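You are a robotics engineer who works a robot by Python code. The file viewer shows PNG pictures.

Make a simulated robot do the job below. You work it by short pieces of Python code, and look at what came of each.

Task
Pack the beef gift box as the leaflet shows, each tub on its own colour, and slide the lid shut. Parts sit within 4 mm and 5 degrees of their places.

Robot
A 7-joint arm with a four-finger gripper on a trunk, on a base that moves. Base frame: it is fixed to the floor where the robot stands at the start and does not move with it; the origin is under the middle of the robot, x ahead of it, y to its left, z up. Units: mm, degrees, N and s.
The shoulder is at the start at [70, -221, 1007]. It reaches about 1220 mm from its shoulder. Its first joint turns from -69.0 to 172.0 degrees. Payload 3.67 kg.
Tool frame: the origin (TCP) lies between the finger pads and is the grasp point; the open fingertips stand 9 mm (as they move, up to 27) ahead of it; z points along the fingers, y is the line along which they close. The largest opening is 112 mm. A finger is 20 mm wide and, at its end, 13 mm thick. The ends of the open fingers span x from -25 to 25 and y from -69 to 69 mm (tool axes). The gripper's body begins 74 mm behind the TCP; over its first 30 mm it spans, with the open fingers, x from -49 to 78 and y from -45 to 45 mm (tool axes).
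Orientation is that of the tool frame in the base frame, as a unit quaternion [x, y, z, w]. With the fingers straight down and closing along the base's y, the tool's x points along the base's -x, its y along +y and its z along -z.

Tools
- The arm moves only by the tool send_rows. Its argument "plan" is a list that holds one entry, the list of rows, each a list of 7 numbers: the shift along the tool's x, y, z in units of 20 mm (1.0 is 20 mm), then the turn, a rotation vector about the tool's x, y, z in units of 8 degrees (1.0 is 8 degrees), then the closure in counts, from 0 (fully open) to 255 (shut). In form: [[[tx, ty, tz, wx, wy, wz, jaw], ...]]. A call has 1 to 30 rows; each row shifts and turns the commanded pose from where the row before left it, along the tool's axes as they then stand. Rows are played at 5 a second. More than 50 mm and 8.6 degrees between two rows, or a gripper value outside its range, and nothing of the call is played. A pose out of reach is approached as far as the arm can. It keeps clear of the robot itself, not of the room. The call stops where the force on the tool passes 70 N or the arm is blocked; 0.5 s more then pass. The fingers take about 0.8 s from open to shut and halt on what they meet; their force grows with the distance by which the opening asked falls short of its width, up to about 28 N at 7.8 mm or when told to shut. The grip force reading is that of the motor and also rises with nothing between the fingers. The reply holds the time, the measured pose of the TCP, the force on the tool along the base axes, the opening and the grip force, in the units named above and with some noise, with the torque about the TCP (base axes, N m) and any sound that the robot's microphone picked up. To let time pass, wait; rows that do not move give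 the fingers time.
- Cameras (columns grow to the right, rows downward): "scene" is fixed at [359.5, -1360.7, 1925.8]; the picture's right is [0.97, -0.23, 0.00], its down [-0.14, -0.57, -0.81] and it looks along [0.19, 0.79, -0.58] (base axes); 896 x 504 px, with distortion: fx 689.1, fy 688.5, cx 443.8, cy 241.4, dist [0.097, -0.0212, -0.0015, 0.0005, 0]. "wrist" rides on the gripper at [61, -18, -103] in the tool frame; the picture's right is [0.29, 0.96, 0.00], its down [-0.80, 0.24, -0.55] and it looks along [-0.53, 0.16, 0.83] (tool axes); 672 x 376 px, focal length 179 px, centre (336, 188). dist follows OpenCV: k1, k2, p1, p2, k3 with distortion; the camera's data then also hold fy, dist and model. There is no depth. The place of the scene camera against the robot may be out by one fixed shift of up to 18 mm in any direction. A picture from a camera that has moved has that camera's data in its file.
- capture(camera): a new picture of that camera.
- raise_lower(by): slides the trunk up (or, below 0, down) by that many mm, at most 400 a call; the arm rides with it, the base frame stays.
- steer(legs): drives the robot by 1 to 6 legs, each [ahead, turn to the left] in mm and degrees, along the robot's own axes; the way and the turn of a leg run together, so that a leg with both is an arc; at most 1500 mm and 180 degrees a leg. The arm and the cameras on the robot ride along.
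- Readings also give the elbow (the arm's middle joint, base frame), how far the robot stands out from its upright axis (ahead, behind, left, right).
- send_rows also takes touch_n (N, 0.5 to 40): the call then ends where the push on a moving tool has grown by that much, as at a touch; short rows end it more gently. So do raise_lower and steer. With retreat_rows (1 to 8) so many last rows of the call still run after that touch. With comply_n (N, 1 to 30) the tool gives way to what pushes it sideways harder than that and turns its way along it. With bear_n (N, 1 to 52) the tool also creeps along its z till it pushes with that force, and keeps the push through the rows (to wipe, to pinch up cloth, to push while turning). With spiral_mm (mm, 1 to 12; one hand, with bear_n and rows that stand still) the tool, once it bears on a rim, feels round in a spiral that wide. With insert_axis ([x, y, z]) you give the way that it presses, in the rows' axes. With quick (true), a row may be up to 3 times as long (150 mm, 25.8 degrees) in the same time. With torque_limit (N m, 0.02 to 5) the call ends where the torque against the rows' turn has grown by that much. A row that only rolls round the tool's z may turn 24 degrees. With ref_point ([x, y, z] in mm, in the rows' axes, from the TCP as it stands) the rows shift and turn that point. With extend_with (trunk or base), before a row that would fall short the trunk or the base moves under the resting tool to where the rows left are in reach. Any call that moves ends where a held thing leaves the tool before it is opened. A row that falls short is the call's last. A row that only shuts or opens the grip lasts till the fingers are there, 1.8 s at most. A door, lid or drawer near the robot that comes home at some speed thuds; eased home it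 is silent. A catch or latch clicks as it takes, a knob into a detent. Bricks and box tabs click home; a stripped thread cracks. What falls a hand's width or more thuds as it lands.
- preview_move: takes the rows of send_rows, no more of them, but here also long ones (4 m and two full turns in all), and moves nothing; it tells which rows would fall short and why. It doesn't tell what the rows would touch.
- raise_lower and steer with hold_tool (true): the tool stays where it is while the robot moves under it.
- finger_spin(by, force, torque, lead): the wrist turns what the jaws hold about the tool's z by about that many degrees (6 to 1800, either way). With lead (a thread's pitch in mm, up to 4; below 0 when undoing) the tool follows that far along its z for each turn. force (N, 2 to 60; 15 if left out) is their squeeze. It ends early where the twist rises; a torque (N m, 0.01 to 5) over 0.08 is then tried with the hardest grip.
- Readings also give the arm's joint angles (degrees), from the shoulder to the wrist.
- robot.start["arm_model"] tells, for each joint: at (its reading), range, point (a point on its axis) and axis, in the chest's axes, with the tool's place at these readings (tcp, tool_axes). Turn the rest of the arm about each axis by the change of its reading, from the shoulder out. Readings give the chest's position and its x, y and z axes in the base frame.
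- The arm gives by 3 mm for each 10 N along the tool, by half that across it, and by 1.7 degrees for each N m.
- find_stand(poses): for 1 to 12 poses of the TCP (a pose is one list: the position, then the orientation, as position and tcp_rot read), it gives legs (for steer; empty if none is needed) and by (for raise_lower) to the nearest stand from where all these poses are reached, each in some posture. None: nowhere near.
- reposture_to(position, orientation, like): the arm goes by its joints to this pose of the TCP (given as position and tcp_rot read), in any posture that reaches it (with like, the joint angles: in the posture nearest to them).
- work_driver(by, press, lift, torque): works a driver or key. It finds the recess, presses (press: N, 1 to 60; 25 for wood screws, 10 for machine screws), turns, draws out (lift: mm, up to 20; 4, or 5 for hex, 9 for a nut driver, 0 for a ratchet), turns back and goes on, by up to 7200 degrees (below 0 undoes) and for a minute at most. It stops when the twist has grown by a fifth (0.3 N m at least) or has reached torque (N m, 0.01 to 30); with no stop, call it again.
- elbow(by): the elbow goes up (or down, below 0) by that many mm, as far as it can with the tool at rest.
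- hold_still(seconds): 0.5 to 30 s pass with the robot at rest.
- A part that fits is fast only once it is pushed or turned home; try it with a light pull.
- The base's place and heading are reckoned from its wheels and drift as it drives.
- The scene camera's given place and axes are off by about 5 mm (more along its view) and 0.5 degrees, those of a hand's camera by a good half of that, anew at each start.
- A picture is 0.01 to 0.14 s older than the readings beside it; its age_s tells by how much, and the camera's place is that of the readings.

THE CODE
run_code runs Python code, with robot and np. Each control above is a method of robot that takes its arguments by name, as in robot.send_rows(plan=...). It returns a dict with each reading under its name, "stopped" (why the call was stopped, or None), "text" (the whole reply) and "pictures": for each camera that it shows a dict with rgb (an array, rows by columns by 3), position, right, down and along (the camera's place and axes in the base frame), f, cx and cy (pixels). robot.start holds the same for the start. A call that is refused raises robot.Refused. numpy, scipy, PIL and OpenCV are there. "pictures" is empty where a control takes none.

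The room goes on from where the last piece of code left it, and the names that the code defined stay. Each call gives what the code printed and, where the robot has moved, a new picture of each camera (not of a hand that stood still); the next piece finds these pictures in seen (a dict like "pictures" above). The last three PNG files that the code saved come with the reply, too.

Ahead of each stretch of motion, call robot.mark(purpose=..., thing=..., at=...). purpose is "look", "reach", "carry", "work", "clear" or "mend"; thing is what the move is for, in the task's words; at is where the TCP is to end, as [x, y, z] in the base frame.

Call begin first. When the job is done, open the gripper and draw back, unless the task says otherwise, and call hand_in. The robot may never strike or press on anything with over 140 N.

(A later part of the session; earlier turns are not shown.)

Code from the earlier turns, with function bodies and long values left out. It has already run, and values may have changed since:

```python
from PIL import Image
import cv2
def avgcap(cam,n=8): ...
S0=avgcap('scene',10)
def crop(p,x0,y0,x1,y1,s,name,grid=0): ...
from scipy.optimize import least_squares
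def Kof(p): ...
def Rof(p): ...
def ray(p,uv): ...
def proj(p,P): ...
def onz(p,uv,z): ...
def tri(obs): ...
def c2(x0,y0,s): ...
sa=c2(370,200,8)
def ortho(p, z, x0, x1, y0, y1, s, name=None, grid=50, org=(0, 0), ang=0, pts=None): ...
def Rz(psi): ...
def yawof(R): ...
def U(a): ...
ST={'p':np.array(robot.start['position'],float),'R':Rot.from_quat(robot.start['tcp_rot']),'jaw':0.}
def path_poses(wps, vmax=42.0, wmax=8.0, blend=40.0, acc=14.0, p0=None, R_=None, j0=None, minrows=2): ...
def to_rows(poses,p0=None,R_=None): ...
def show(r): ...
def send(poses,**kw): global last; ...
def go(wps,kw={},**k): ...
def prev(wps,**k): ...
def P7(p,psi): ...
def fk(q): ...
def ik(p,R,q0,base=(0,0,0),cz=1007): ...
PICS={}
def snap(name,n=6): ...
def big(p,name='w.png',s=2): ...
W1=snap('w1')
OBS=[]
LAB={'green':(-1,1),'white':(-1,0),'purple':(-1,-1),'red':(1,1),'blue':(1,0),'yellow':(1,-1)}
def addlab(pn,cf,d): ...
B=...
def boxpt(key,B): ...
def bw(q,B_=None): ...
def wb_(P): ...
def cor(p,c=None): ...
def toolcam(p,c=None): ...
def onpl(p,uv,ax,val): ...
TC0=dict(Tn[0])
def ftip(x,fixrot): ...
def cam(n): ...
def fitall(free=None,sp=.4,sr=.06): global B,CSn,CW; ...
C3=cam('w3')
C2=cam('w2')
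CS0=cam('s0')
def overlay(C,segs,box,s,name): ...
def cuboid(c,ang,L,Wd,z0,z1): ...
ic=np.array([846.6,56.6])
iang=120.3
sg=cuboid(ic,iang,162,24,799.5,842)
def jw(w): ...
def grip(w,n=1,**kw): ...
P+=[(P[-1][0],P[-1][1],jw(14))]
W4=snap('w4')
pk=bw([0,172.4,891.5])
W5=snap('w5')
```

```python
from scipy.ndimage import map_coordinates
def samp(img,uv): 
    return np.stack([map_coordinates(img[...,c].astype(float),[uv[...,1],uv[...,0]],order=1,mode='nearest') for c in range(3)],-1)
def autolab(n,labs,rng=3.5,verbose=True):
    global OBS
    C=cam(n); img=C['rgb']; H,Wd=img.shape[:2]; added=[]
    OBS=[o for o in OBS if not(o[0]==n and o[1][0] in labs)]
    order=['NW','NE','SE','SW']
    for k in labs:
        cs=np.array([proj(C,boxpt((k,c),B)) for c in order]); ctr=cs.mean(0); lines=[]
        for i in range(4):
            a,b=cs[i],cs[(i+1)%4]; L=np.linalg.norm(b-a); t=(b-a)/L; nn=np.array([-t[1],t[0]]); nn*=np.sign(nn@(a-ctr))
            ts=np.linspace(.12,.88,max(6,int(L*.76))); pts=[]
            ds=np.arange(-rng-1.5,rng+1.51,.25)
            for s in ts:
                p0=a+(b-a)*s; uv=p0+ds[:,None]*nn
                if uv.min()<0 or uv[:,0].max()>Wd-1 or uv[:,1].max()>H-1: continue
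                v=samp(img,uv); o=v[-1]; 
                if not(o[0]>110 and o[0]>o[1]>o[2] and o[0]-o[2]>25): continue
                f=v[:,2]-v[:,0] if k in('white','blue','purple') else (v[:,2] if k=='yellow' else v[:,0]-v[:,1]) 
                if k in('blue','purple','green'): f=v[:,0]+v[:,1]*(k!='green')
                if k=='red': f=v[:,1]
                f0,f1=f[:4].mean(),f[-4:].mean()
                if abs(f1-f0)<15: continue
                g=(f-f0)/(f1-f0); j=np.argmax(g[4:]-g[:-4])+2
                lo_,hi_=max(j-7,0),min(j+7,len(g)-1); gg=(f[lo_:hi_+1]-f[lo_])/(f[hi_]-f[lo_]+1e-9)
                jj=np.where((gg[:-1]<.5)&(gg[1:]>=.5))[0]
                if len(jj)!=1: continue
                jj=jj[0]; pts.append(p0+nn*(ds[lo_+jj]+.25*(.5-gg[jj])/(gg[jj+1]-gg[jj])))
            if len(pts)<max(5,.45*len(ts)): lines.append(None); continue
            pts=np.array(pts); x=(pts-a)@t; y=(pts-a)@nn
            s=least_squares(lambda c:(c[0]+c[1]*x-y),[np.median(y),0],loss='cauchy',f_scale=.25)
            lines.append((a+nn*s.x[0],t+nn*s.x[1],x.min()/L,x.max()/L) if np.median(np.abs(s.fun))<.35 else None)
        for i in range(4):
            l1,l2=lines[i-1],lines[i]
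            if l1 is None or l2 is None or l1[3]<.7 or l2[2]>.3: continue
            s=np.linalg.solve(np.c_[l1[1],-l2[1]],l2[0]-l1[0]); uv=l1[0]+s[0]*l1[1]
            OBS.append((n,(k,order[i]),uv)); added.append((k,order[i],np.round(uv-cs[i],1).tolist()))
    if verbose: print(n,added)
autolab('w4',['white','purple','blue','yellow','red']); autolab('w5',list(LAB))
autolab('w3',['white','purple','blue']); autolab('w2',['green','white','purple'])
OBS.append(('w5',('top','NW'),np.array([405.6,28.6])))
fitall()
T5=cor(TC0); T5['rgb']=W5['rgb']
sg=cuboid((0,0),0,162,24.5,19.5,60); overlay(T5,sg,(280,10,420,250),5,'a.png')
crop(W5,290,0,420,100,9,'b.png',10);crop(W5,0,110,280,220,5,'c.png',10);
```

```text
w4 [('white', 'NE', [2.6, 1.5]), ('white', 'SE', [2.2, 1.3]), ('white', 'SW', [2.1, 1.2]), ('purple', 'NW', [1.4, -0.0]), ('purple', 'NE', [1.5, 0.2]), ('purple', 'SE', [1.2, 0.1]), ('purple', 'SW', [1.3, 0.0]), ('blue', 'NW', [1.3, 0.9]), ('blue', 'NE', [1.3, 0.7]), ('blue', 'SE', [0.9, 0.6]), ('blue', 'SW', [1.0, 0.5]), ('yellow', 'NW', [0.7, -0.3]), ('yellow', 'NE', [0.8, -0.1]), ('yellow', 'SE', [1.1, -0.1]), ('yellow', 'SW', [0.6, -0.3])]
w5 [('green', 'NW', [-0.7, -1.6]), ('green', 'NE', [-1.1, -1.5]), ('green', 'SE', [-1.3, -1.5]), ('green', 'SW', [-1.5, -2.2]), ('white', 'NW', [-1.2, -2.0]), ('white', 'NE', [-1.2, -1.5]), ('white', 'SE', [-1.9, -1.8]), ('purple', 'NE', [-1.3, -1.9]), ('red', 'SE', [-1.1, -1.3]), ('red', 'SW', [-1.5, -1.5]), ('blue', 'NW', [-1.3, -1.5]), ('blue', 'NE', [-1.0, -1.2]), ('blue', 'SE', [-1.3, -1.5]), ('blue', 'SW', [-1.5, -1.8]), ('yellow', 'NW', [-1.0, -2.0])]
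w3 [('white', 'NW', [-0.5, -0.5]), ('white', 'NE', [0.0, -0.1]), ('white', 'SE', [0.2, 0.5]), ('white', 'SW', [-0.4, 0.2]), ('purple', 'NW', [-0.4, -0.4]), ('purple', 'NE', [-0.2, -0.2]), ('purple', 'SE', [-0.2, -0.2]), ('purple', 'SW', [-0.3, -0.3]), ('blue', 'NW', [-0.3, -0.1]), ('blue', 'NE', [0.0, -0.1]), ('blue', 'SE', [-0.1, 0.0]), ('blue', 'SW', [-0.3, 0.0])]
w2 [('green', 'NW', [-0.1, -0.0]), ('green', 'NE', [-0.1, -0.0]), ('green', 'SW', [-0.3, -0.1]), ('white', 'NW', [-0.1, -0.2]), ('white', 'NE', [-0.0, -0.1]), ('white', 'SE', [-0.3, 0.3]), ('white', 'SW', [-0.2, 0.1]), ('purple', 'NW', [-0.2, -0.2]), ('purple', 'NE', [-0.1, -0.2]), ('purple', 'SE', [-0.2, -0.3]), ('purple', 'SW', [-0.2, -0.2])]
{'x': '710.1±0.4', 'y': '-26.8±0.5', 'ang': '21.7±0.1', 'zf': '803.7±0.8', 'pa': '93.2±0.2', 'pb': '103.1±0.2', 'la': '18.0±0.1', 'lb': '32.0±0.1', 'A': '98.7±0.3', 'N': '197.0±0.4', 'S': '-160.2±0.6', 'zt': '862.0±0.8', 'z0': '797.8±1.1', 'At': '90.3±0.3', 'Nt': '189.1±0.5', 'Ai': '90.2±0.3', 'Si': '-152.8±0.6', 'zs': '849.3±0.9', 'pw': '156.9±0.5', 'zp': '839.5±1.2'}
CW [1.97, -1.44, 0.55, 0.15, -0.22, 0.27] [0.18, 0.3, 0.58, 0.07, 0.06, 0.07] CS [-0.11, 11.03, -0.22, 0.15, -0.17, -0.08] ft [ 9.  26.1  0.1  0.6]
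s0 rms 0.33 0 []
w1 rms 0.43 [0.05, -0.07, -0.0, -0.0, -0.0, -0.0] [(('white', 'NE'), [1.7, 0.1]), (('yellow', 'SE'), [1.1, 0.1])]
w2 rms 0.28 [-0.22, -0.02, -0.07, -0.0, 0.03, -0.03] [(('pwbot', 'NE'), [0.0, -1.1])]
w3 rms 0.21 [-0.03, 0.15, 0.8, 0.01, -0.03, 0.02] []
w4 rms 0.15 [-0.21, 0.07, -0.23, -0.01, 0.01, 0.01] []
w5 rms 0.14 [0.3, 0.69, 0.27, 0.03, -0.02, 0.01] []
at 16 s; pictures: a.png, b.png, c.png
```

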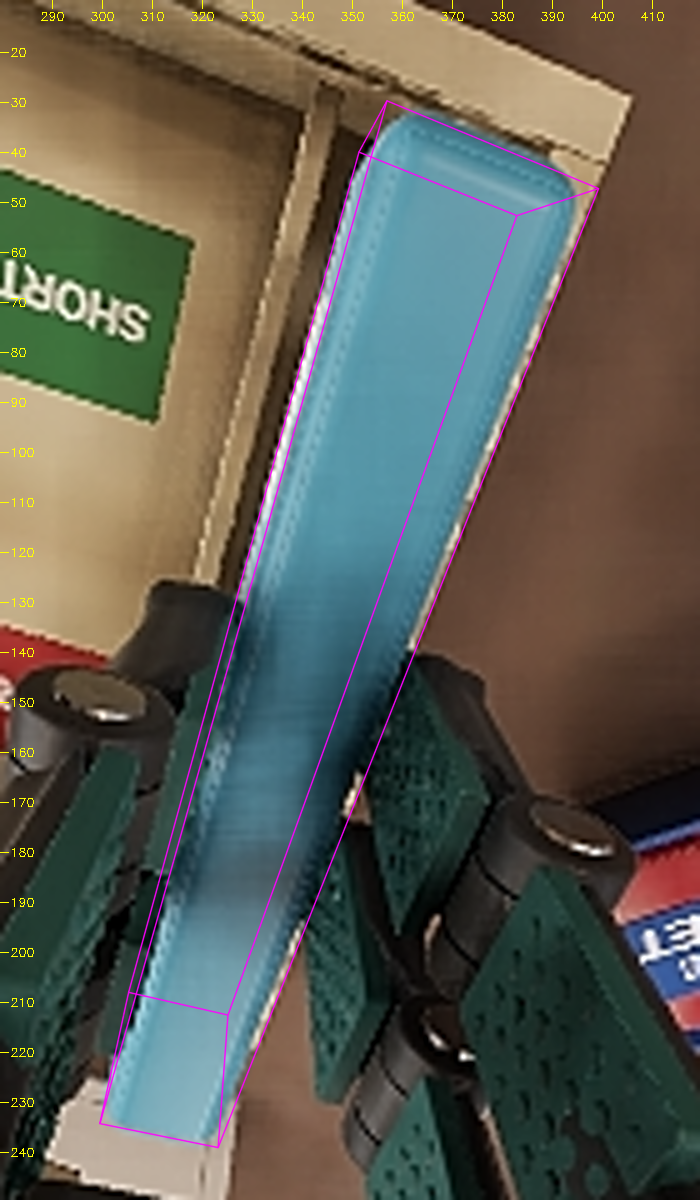

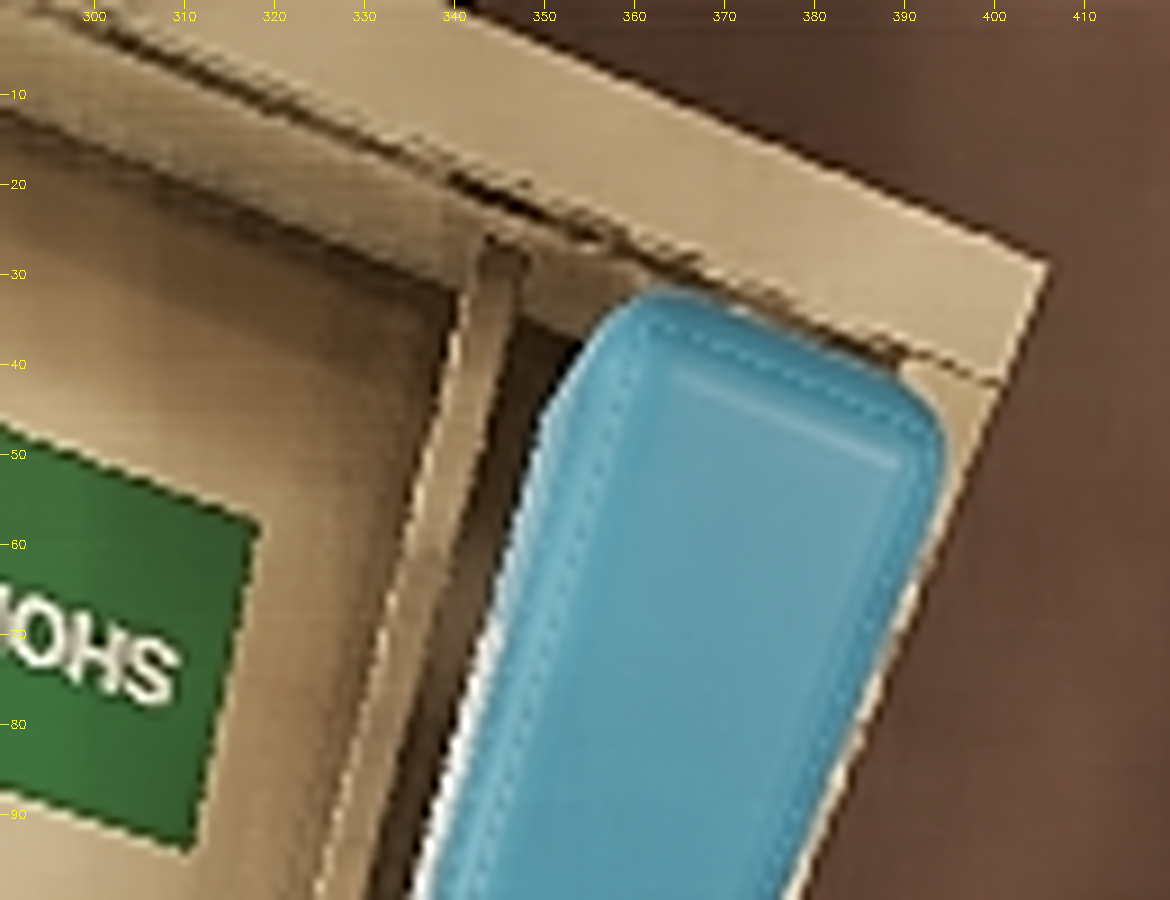

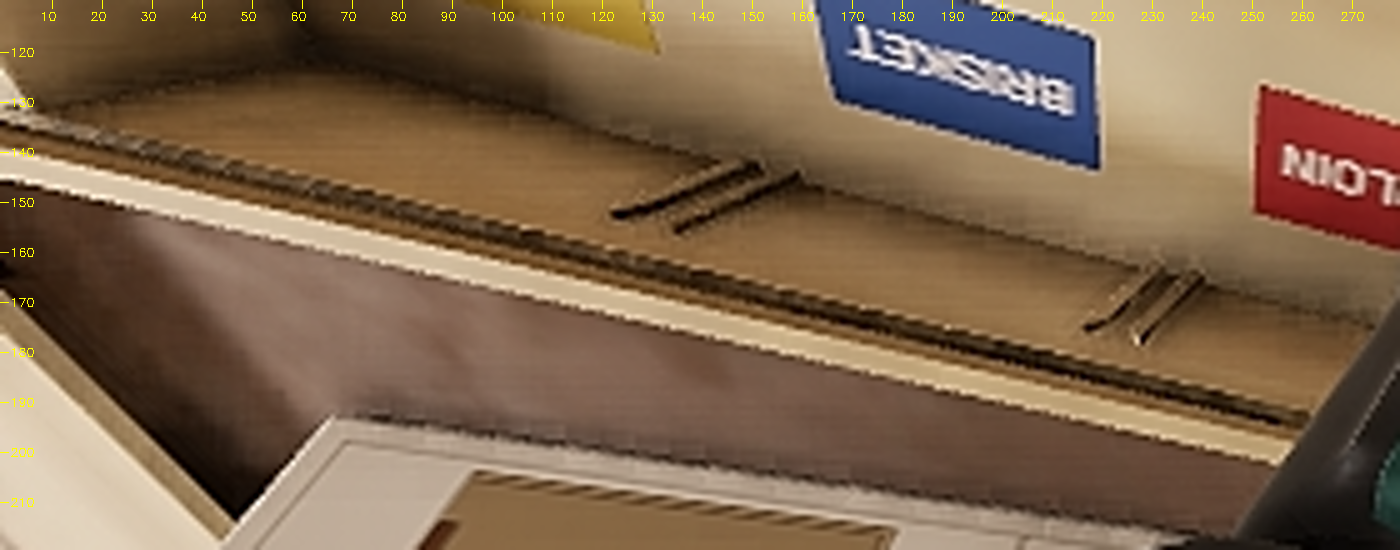

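```python
pk=bw([-0.5,173,891]); print(pk)
tgt=pk+np.array([-1.2,-0.2,0])
r=go([((tgt[0],tgt[1],915),21.7),(tgt,21.7)],blend=10,vmax=14,acc=6)
print(wb_(r['position']))
W6=snap('w6'); big(W6)
```

```text
[645.8 133.8 891. ]
t 17.1 pos [645.1, 133.0, 892.3] yaw 21.7 z-axis [-0.1 -0.1] F [-0.5, 0.4, -0.8] T [-0.01, 0.01, 0.0] w 23.9 ff 26.3 stop None 
  J [101.6, 44.0, 88.6, 115.3, 100.5, 92.5, -108.5] elbow [633.2, -349.9, 1087.7] cmd-meas [-0.5  0.6 -1.3]
   joints allow a turn about the tool's z of: [280.0, -60.0]
[ -1.4 172.5 892.3]
at 17 s; pictures: scene, wrist, w.png
```

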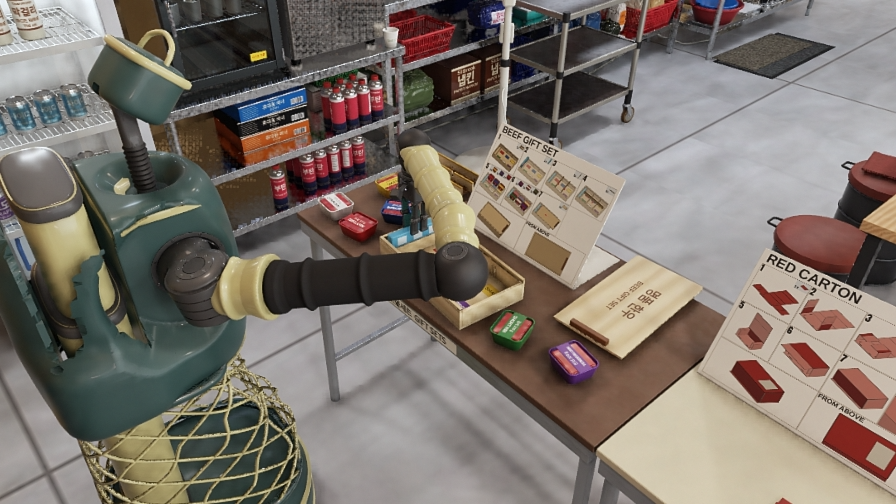

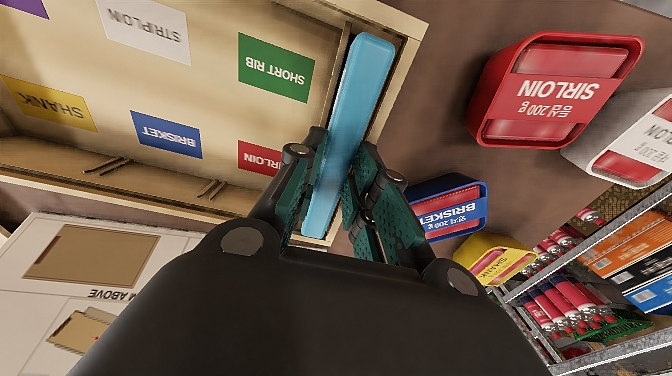

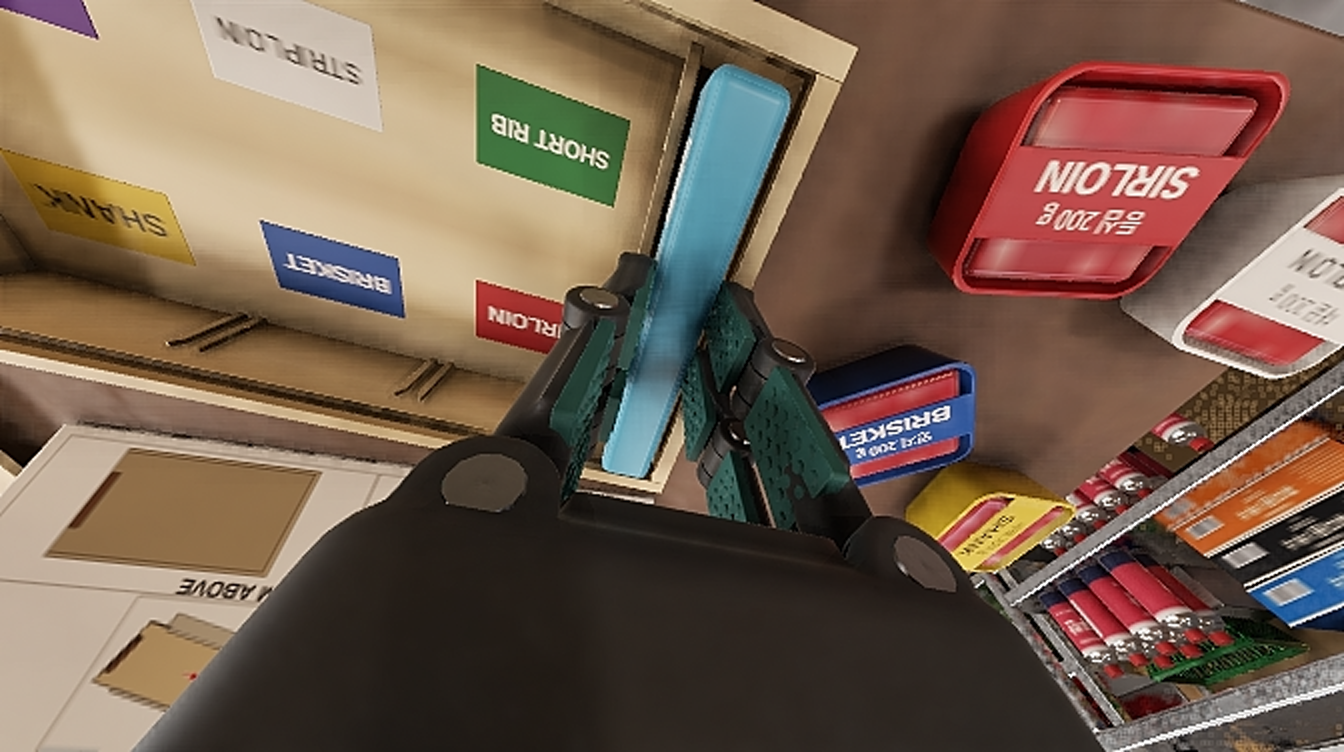

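```python
robot.mark(purpose='clear',thing='ice pack',at=(ST['p']+[0.4,0.3,-1.5]).tolist())
p=ST['p']+[0.4,0.3,-1.5]
r=send([(p,ST['R'],ST['jaw']),(p,ST['R'],jw(21)),(p,ST['R'],jw(31))])
W7=snap('w7'); big(W7)
autolab('w6',list(LAB),verbose=False);autolab('w7',list(LAB)); fitall()
```

```text
t 18.2 pos [644.6, 134.3, 891.7] yaw 21.7 z-axis [-0.2  0.4] F [-0.1, -0.5, 2.9] T [0.09, 0.04, 0.02] w 30.9 ff 0.6 stop None 
  J [101.6, 44.1, 88.6, 115.3, 100.4, 92.2, -108.7] elbow [632.1, -348.9, 1086.0] cmd-meas [ 0.4 -0.4 -2.2]
   mean force: [-0.52, 0.21, 3.17] | joints allow a turn about the tool's z of: [280.0, -60.0]
w7 []
{'x': '709.8±0.4', 'y': '-27.1±0.4', 'ang': '21.7±0.1', 'zf': '803.4±0.8', 'pa': '93.3±0.2', 'pb': '103.3±0.2', 'la': '18.0±0.1', 'lb': '32.1±0.1', 'A': '98.8±0.3', 'N': '197.3±0.4', 'S': '-160.4±0.6', 'zt': '861.9±0.8', 'z0': '797.7±1.0', 'At': '90.3±0.3', 'Nt': '189.3±0.5', 'Ai': '90.3±0.3', 'Si': '-153.0±0.6', 'zs': '849.1±0.9', 'pw': '157.1±0.5', 'zp': '839.2±1.2'}
CW [1.99, -1.4, 0.58, 0.13, -0.21, 0.26] [0.18, 0.3, 0.57, 0.07, 0.06, 0.07] CS [0.02, 11.4, -1.87, 0.15, -0.16, -0.08] ft [ 9.  26.1  0.1  0.6]
s0 rms 0.34 0 []
w1 rms 0.43 [0.09, -0.15, -0.03, -0.01, 0.0, -0.01] [(('white', 'NE'), [1.7, 0.1]), (('yellow', 'SE'), [1.1, 0.1])]
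w2 rms 0.28 [-0.32, -0.17, -0.24, -0.02, 0.05, -0.02] [(('pwbot', 'NE'), [0.0, -1.1])]
w3 rms 0.21 [-0.12, 0.17, 0.69, 0.01, -0.03, 0.02] []
w4 rms 0.15 [-0.32, 0.05, -0.27, -0.01, 0.01, 0.01] []
w5 rms 0.15 [0.51, 0.4, 0.06, 0.02, -0.02, 0.02] []
w6 rms 0.13 [-0.44, 0.53, 1.24, 0.05, 0.01, -0.0] []
at 18 s; pictures: scene, wrist, w.png
```

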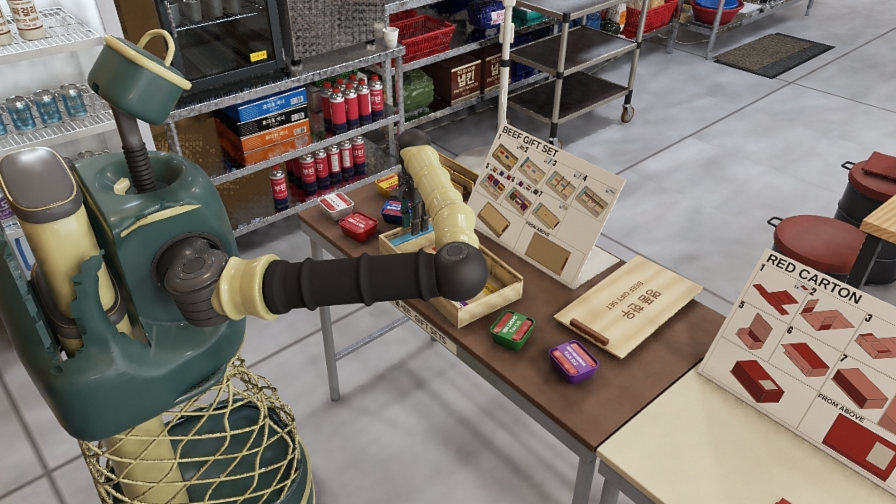

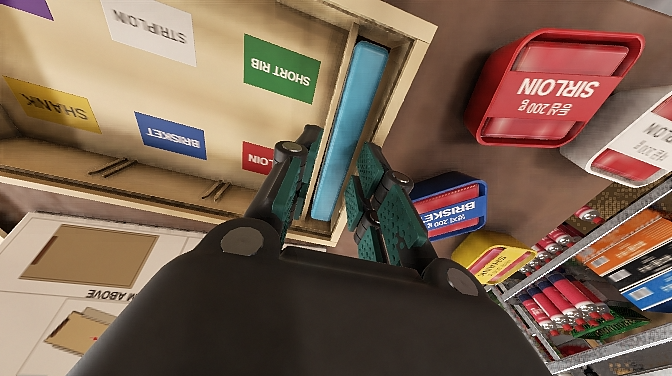

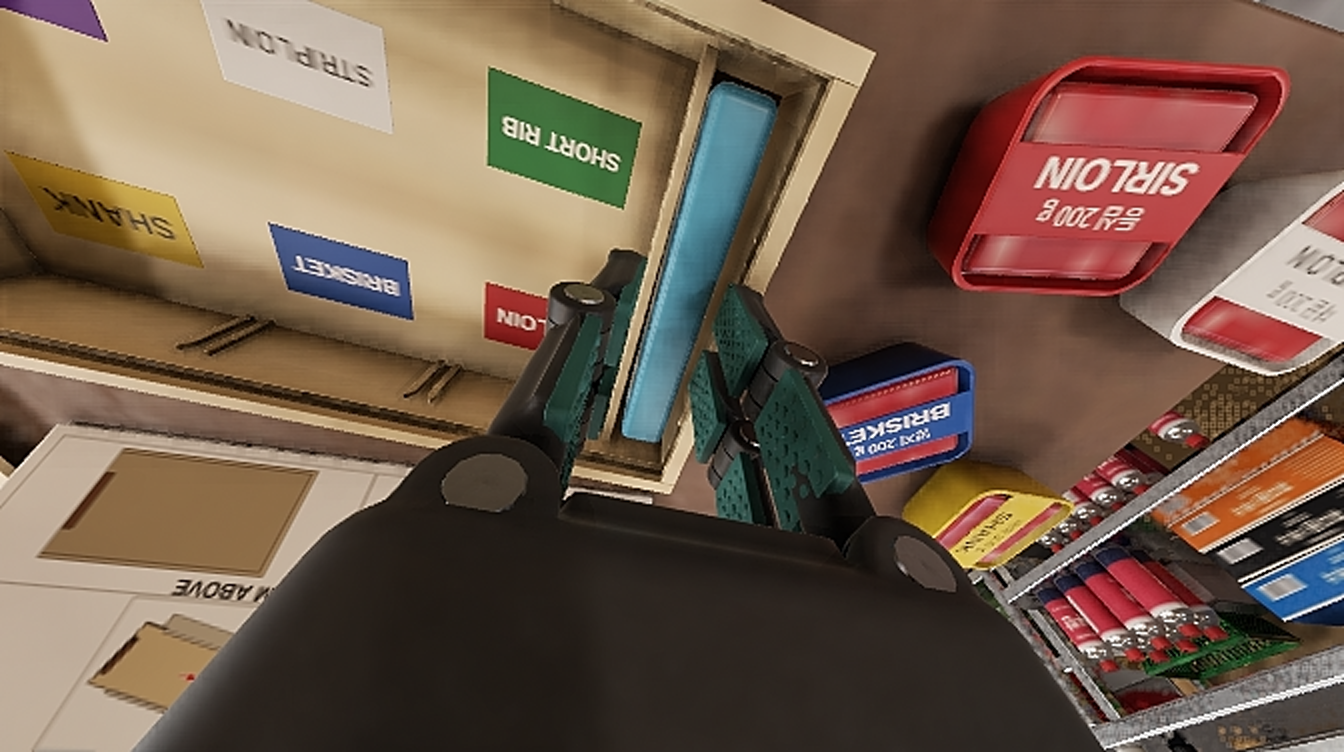

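```python
EP={n:0 for n in PICS}   # box epoch per picture
BP={0:(B['x'],B['y'],B['ang'])}
def boxfit(n,labs=None,init=None,rngs=(7,3),dp=False):
    # box pose from one picture, shape and camera fixed
    global B,OBS
    if init is not None: B['x'],B['y'],B['ang']=init
    for rng in rngs:
        keep=OBS; OBS=[]; autolab(n,labs or list(LAB),rng=rng,verbose=False); ob=OBS; OBS=keep
        C=cam(n)
        def f(x):
            b=dict(B); b['x'],b['y'],b['ang']=x[:3]; b['zf']=B['zf']+x[3]
            return np.r_[np.ravel([proj(C,boxpt(k,b))-uv for _,k,uv in ob]),x[3]*.3]
        s=least_squares(f,[B['x'],B['y'],B['ang'],0],loss='soft_l1',f_scale=.3); B['x'],B['y'],B['ang']=s.x[:3]
    print(n,'box',np.round(s.x,2).tolist(),len(ob),'rms %.2f'%np.sqrt((s.fun**2).mean()))
o=bw([0,5,0]); boxfit('w7',init=(o[0],o[1],21.7))
C1=cam('w1');C2=cam('w2');CS0=cam('s0')
crop(W1,255,205,350,260,12,'a.png',10); crop(S0,415,140,490,205,14,'b.png',10);
```

```text
w7 box [707.19, -20.06, 21.79, 0.39] 12 rms 0.15
at 18 s; pictures: a.png, b.png
```

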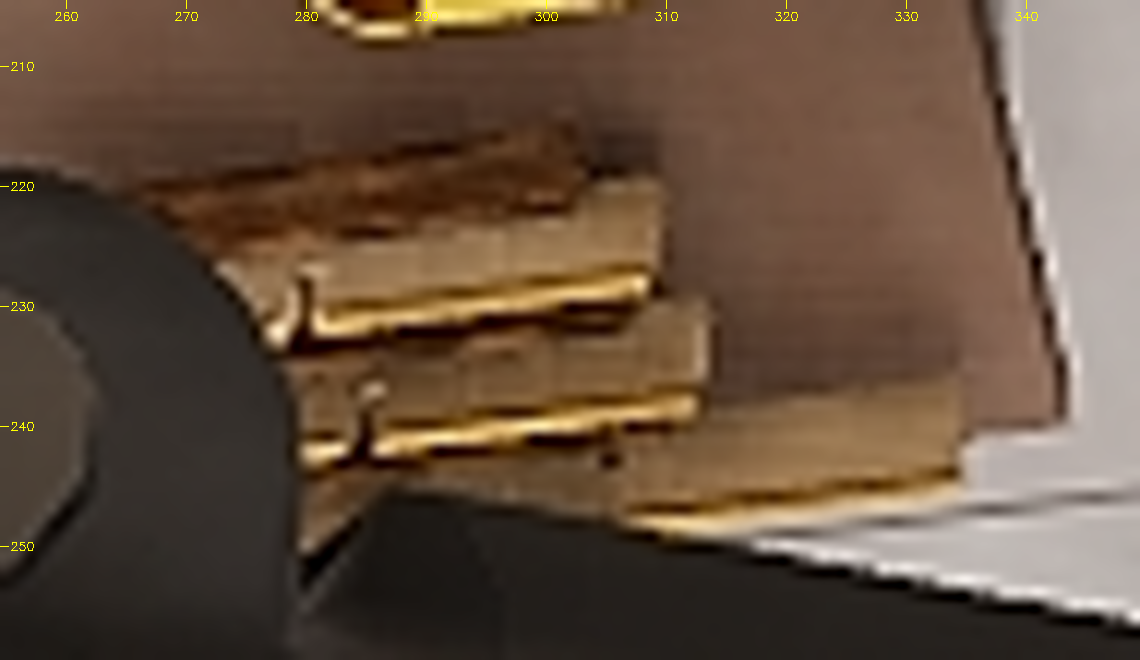

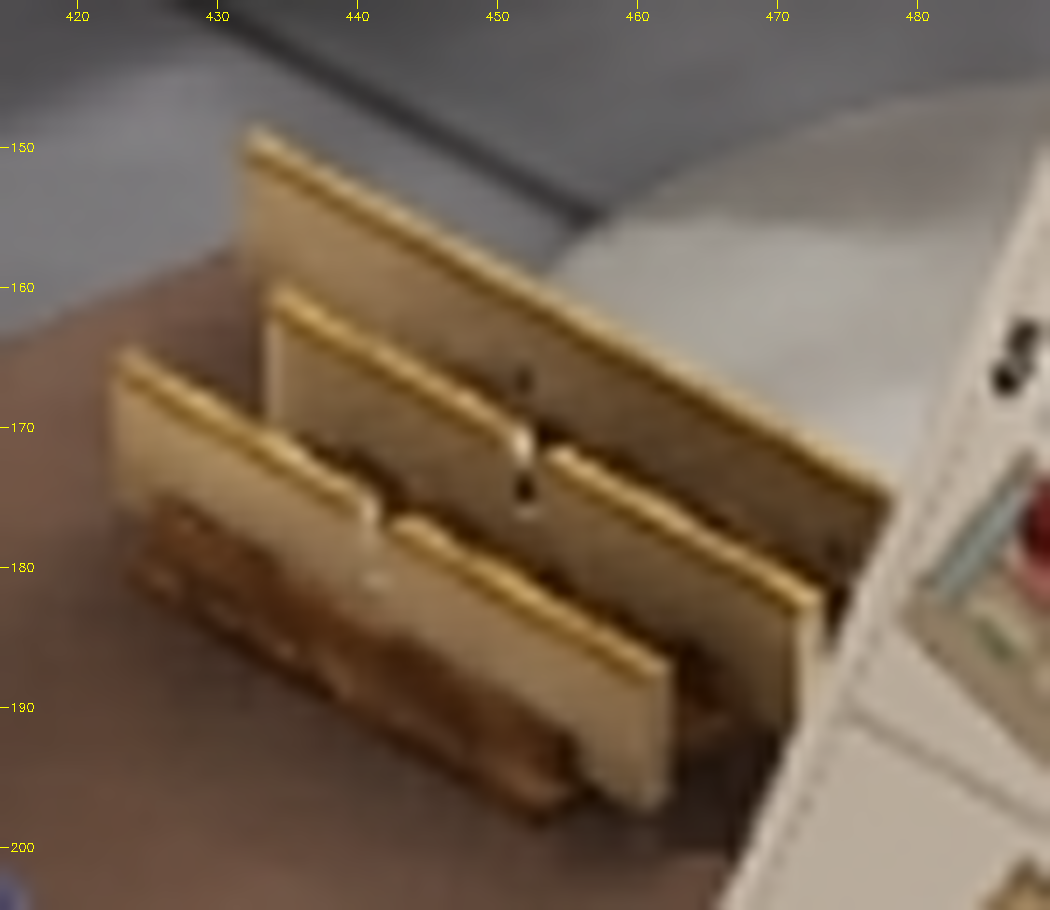

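```python
a1=c2(255,205,12); s1=c2(415,140,14); w2c=c2(475,0,6)
D={'s1 N':[(C1,a1(650,283)),(CS0,s1(122,350))],
's2 N':[(C1,a1(700,404)),(CS0,s1(278,287))],
'l N':[(C1,a1(963,483)),(CS0,s1(250,130))],
's1 S':[(C2,w2c(180,882)),(CS0,s1(665,665))],
's2 S':[(C2,w2c(293,977)),(CS0,s1(815,600))],
's1 slot':[(C2,w2c(663,470)),(CS0,s1(385,510)),(C1,a1(296,335))],
's2 slot':[(C2,w2c(770,612)),(CS0,s1(538,443)),(C1,a1(362,448))],
's1 Sbot':[(C2,w2c(63,822)),(CS0,s1(650,812))],
}
for k,v in D.items(): print(k,*tri(v))
print(onz(C2,w2c(150,1228),845), onz(C2,w2c(1182,510),845))
print(onz(CS0,sa(724,158),799), onz(CS0,(502.5,120.5),1060))
```

```text
s1 N [748.6 503.7 841.5] [array([0. , 0.2]), array([-0.1,  0.1])]
s2 N [789.8 525.6 840.3] [array([0. , 0.2]), array([-0.1,  0.2])]
l N [800.2 599.6 840.4] [array([0. , 0.3]), array([-0.1,  0.3])]
s1 S [834.  346.5 840. ] [array([-0.3, -0.2]), array([ 0.1, -0.1])]
s2 S [873.7 367.5 839.2] [array([-0.9, -0.5]), array([ 0.2, -0.4])]
s1 slot [790.4 423.3 842. ] [array([-2.1,  0.7]), array([-0. , -0.5]), array([ 0.1, -0.1])]
s2 slot [830.5 445.1 841. ] [array([-2.4,  0.4]), array([-0.1, -0.4]), array([0.1, 0.1])]
s1 Sbot [831.4 345.9 803.8] [array([-0.4, -0.3]), array([ 0.2, -0.2])]
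[935.1 330.4 845. ] [845.1 503.7 845. ]
[799.5 237.9 799. ] [ 939.   315.1 1060. ]
at 18 s; pictures: none, as the robot has not moved
```

```python
robot.mark(purpose='reach',thing='first short divider',at=[791.3,425.1,856])
p=ST['p']
r=go([((p[0],p[1],940),21.7),((770,390,945),-55,jw(26)),((791,425,905),-61.5,jw(24))],blend=[22,40])
W8=snap('w8'); big(W8)
```

```text
t 22.2 pos [790.2, 426.3, 905.8] yaw -61.4 z-axis [-0.  -0.3] F [-0.3, -0.2, 0.4] T [0.03, -0.01, 0.02] w 23.9 ff 0.1 stop None 
  J [102.1, 8.5, 83.0, 62.9, 103.0, 91.1, -43.0] elbow [634.5, -28.7, 1112.3] cmd-meas [ 0.8 -1.3 -0.8]
   joints allow a turn about the tool's z of: [220.0, -130.0]
at 22 s; pictures: scene, wrist, w.png
```

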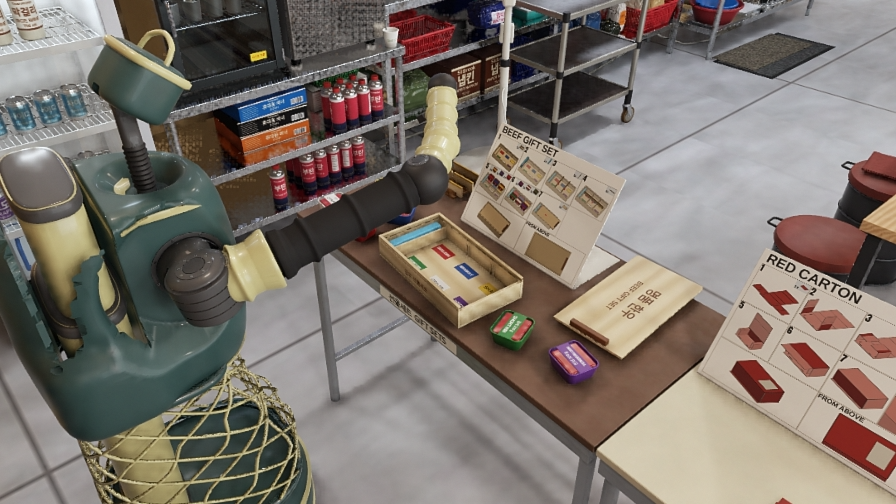

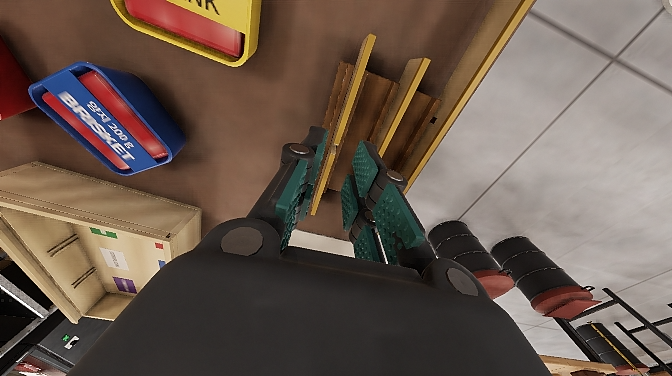

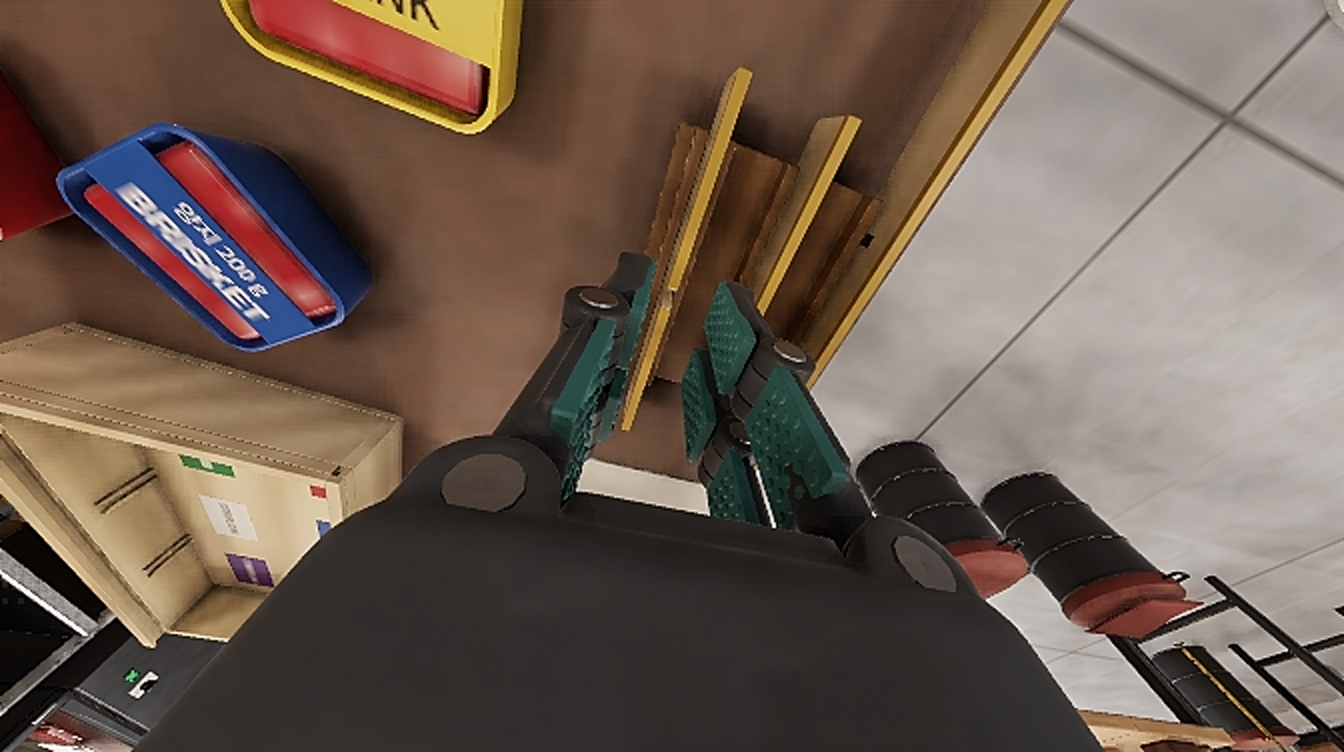

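```python
crop(W8,340,25,450,135,10,'a.png',10); crop(W8,295,130,365,225,12,'b.png',10);
```

```text
at 22 s; pictures: a.png, b.png
```

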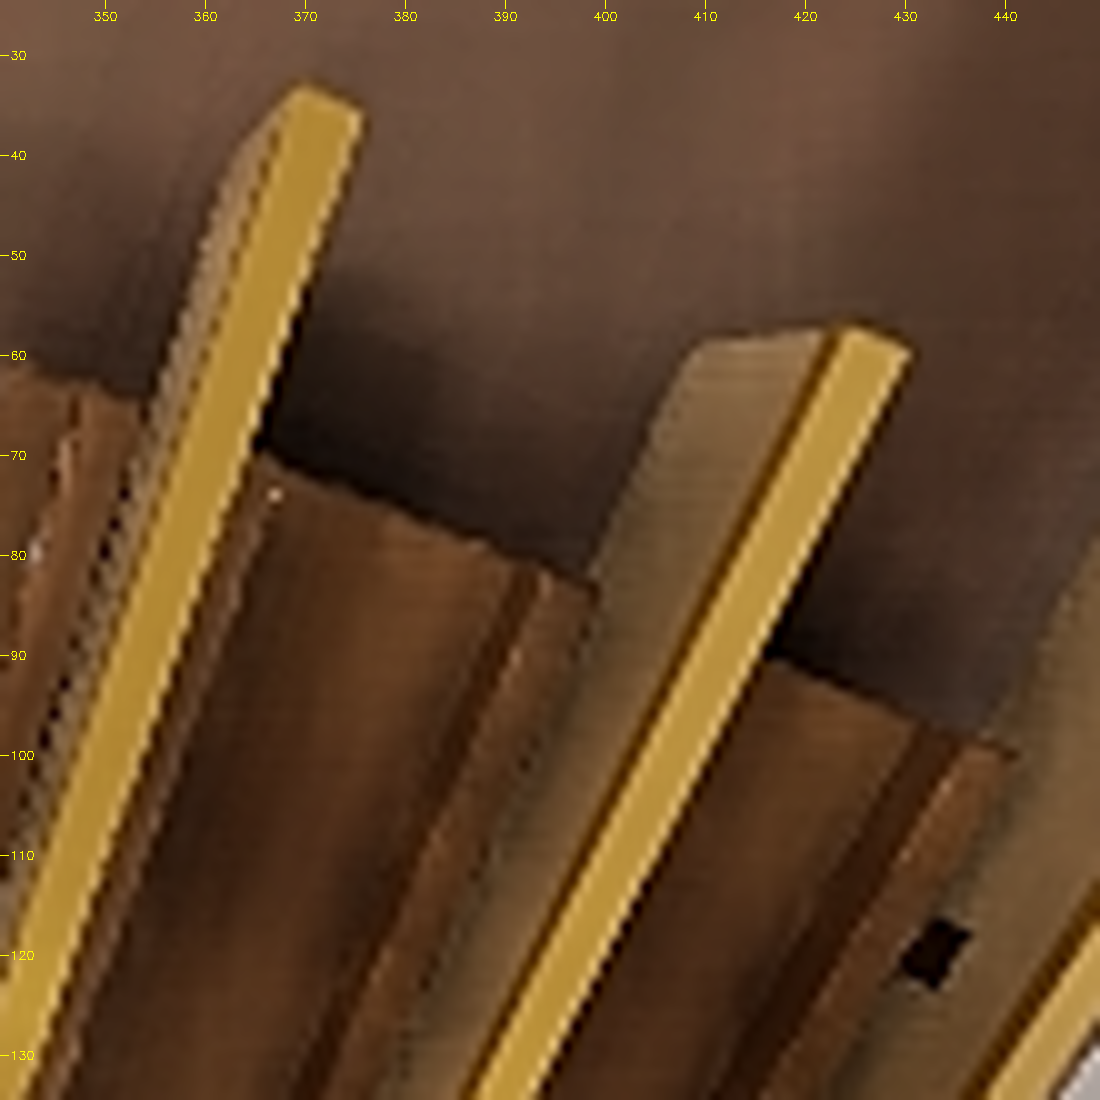

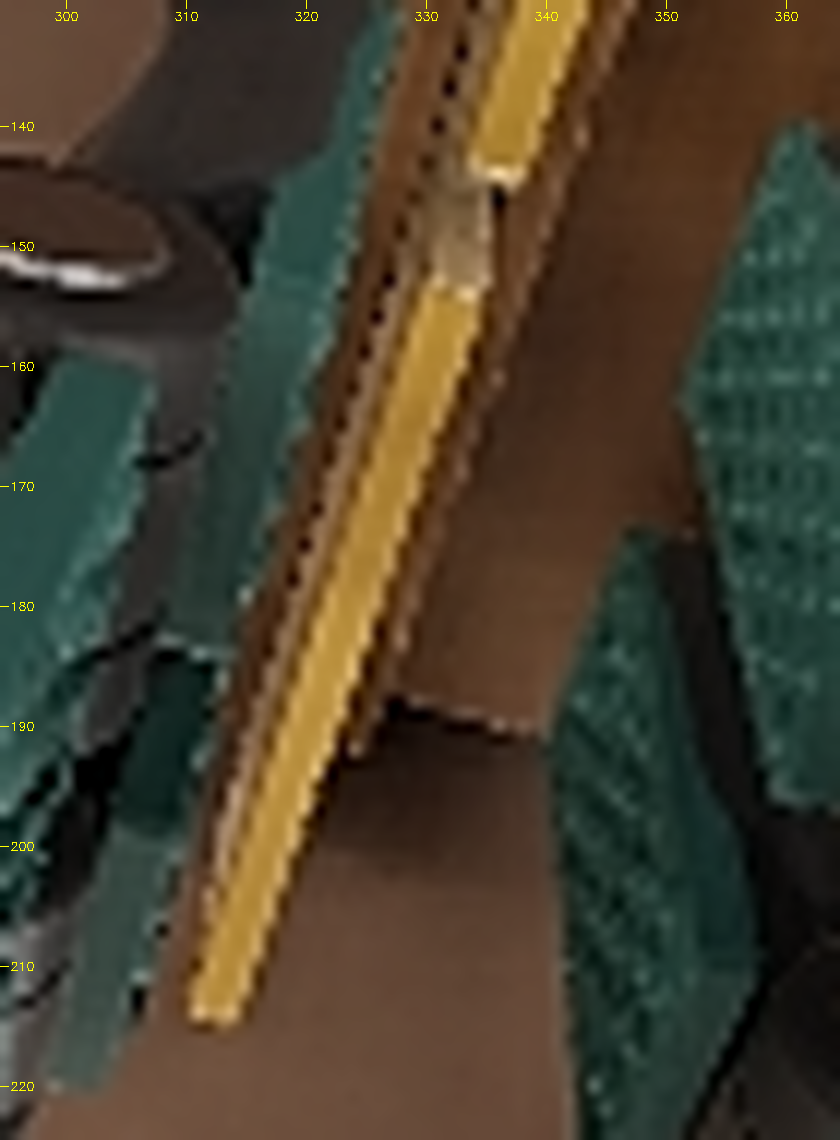

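```python
C8=cam('w8'); a8=c2(340,25,10); b8=c2(295,130,12)
print(tri([(C8,a8(335,97)),(C1,a1(650,283)),(CS0,s1(122,350))]))
print(tri([(C8,b8(212,1025)),(C2,w2c(180,882)),(CS0,s1(665,665))]))
print(tri([(C8,a8(880,337)),(C1,a1(700,404)),(CS0,s1(278,287))]))
for z in(839,840.5):
    N=onz(C8,[a8(303,84),a8(367,110)],z); Sx=onz(C8,[b8(188,1020),b8(236,1029)],z); sl=onz(C8,[b8(497,175),b8(452,290)],z); N2=onz(C8,[a8(848,322),a8(914,350)],z)
    d=N.mean(0)-Sx.mean(0); print(z,N,Sx,'len',np.linalg.norm(d),'ang',np.degrees(np.arctan2(d[1],d[0])),'ctr',(N.mean(0)+Sx.mean(0))/2,'slot',sl.mean(0),np.linalg.norm(sl[0]-sl[1]),'t',np.linalg.norm(N[0]-N[1]),'N2',N2.mean(0))
# guides in the box (first epoch)
Bn=dict(B); B['x'],B['y'],B['ang']=709.8,-27.1,21.7
def wallview(C,side,b0,b1,z0,z1,s,a=None):
    bs=np.arange(b0,b1,1/s); zs=np.arange(z1,z0,-1/s); Z,Bb=np.meshgrid(zs,bs,indexing='ij')
    P=bw(np.stack([np.full_like(Z,side*(B['Ai'] if a is None else a)),Bb,Z],-1)); uv=proj(C,P.reshape(-1,3)).reshape(*Z.shape,2).astype(np.float32)
    im=cv2.remap(C['rgb'],uv[...,0],uv[...,1],cv2.INTER_CUBIC)
    for b in np.arange(np.ceil(b0/5)*5,b1,5): X=int((b-b0)*s); cv2.line(im,(X,0),(X,8),(255,255,0),1); cv2.putText(im,'%d'%b,(X-10,20),0,.33,(255,255,0),1)
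    for z in np.arange(np.ceil(z0/5)*5,z1,5): Y=int((z1-z)*s); cv2.line(im,(0,Y),(8,Y),(255,255,0),1); cv2.putText(im,'%d'%z,(10,Y+4),0,.33,(255,255,0),1)
    return im
r1=[wallview(cam('w3'),-1,-72,-32,798,868,8),wallview(cam('w2'),-1,-72,-32,798,868,8),wallview(cam('w2'),-1,32,72,798,868,8),wallview(cam('w4'),-1,-72,-32,798,868,8)]
r2=[wallview(cam('w5'),1,-72,-32,798,868,8),wallview(cam('w6'),1,-72,-32,798,868,8),wallview(cam('w5'),1,32,72,798,868,8),wallview(cam('w6'),1,32,72,798,868,8)]
Image.fromarray(np.vstack([np.hstack(r1),np.hstack(r2)])).save('a.png'); B=Bn
```

```text
(array([748.8, 504.3, 841.3]), [array([-0.8,  0.8]), array([0.2, 0.2]), array([-0.1,  0.1])])
(array([832.8, 344.7, 841.6]), [array([0.5, 0.1]), array([-1. ,  0.1]), array([-0.2, -0.2])])
(array([789.4, 525.7, 840.4]), [array([0. , 0.9]), array([0.1, 0.2]), array([-0.2,  0.2])])
839 [[746.8 504.2 839. ]
 [751.1 506.6 839. ]] [[831.3 341.2 839. ]
 [835.7 343.8 839. ]] len 183.52893999676144 ang 117.43984995429128 ctr [791.2 423.9 839. ] slot [790.8 424.  839. ] 10.674975098493428 t 4.98707390794348 N2 [789.3 526.5 839. ]
840.5 [[746.8 503.9 840.5]
 [751.1 506.3 840.5]] [[830.6 342.3 840.5]
 [834.9 345.  840.5]] len 181.89651491509147 ang 117.43984995429128 ctr [790.8 424.4 840.5] slot [790.4 424.5 840.5] 10.580024966392845 t 4.942715647433637 N2 [788.9 526.  840.5]
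at 22 s; pictures: a.png
```

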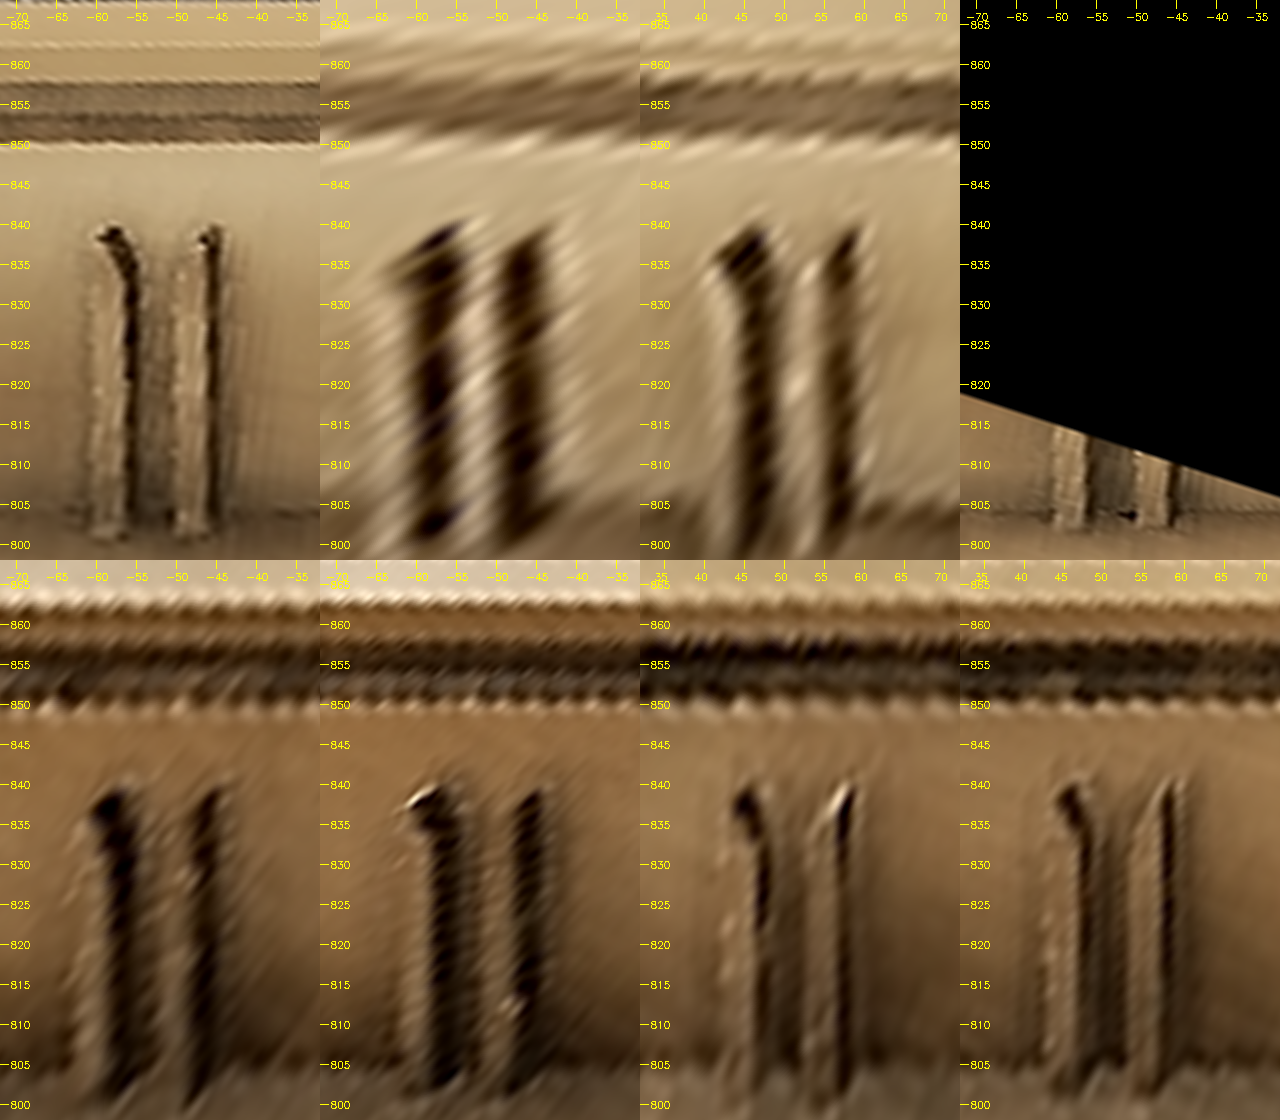

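```python
t=np.array([790.5+0.4,424.6-0.6,855.5])
P=path_poses([((t[0],t[1],880),-62.5,jw(20)),(t,-62.5,jw(16))],blend=12,vmax=18,acc=8)
r=send(P+[(t,Rz(-62.5),255)])
W9=snap('w9'); big(W9)
```

```text
t 24.4 pos [790.7, 424.1, 855.7] yaw -62.3 z-axis [0.1 0.2] F [0.1, 0.4, 1.3] T [-0.05, -0.03, -0.02] w 5.3 ff 27.0 stop None 
  J [99.6, 9.1, 81.6, 64.6, 101.5, 87.8, -41.4] elbow [639.2, -33.7, 1090.2] cmd-meas [ 0.2 -0.1 -0.2]
   joints allow a turn about the tool's z of: [220.0, -130.0]
at 24 s; pictures: scene, wrist, w.png
```

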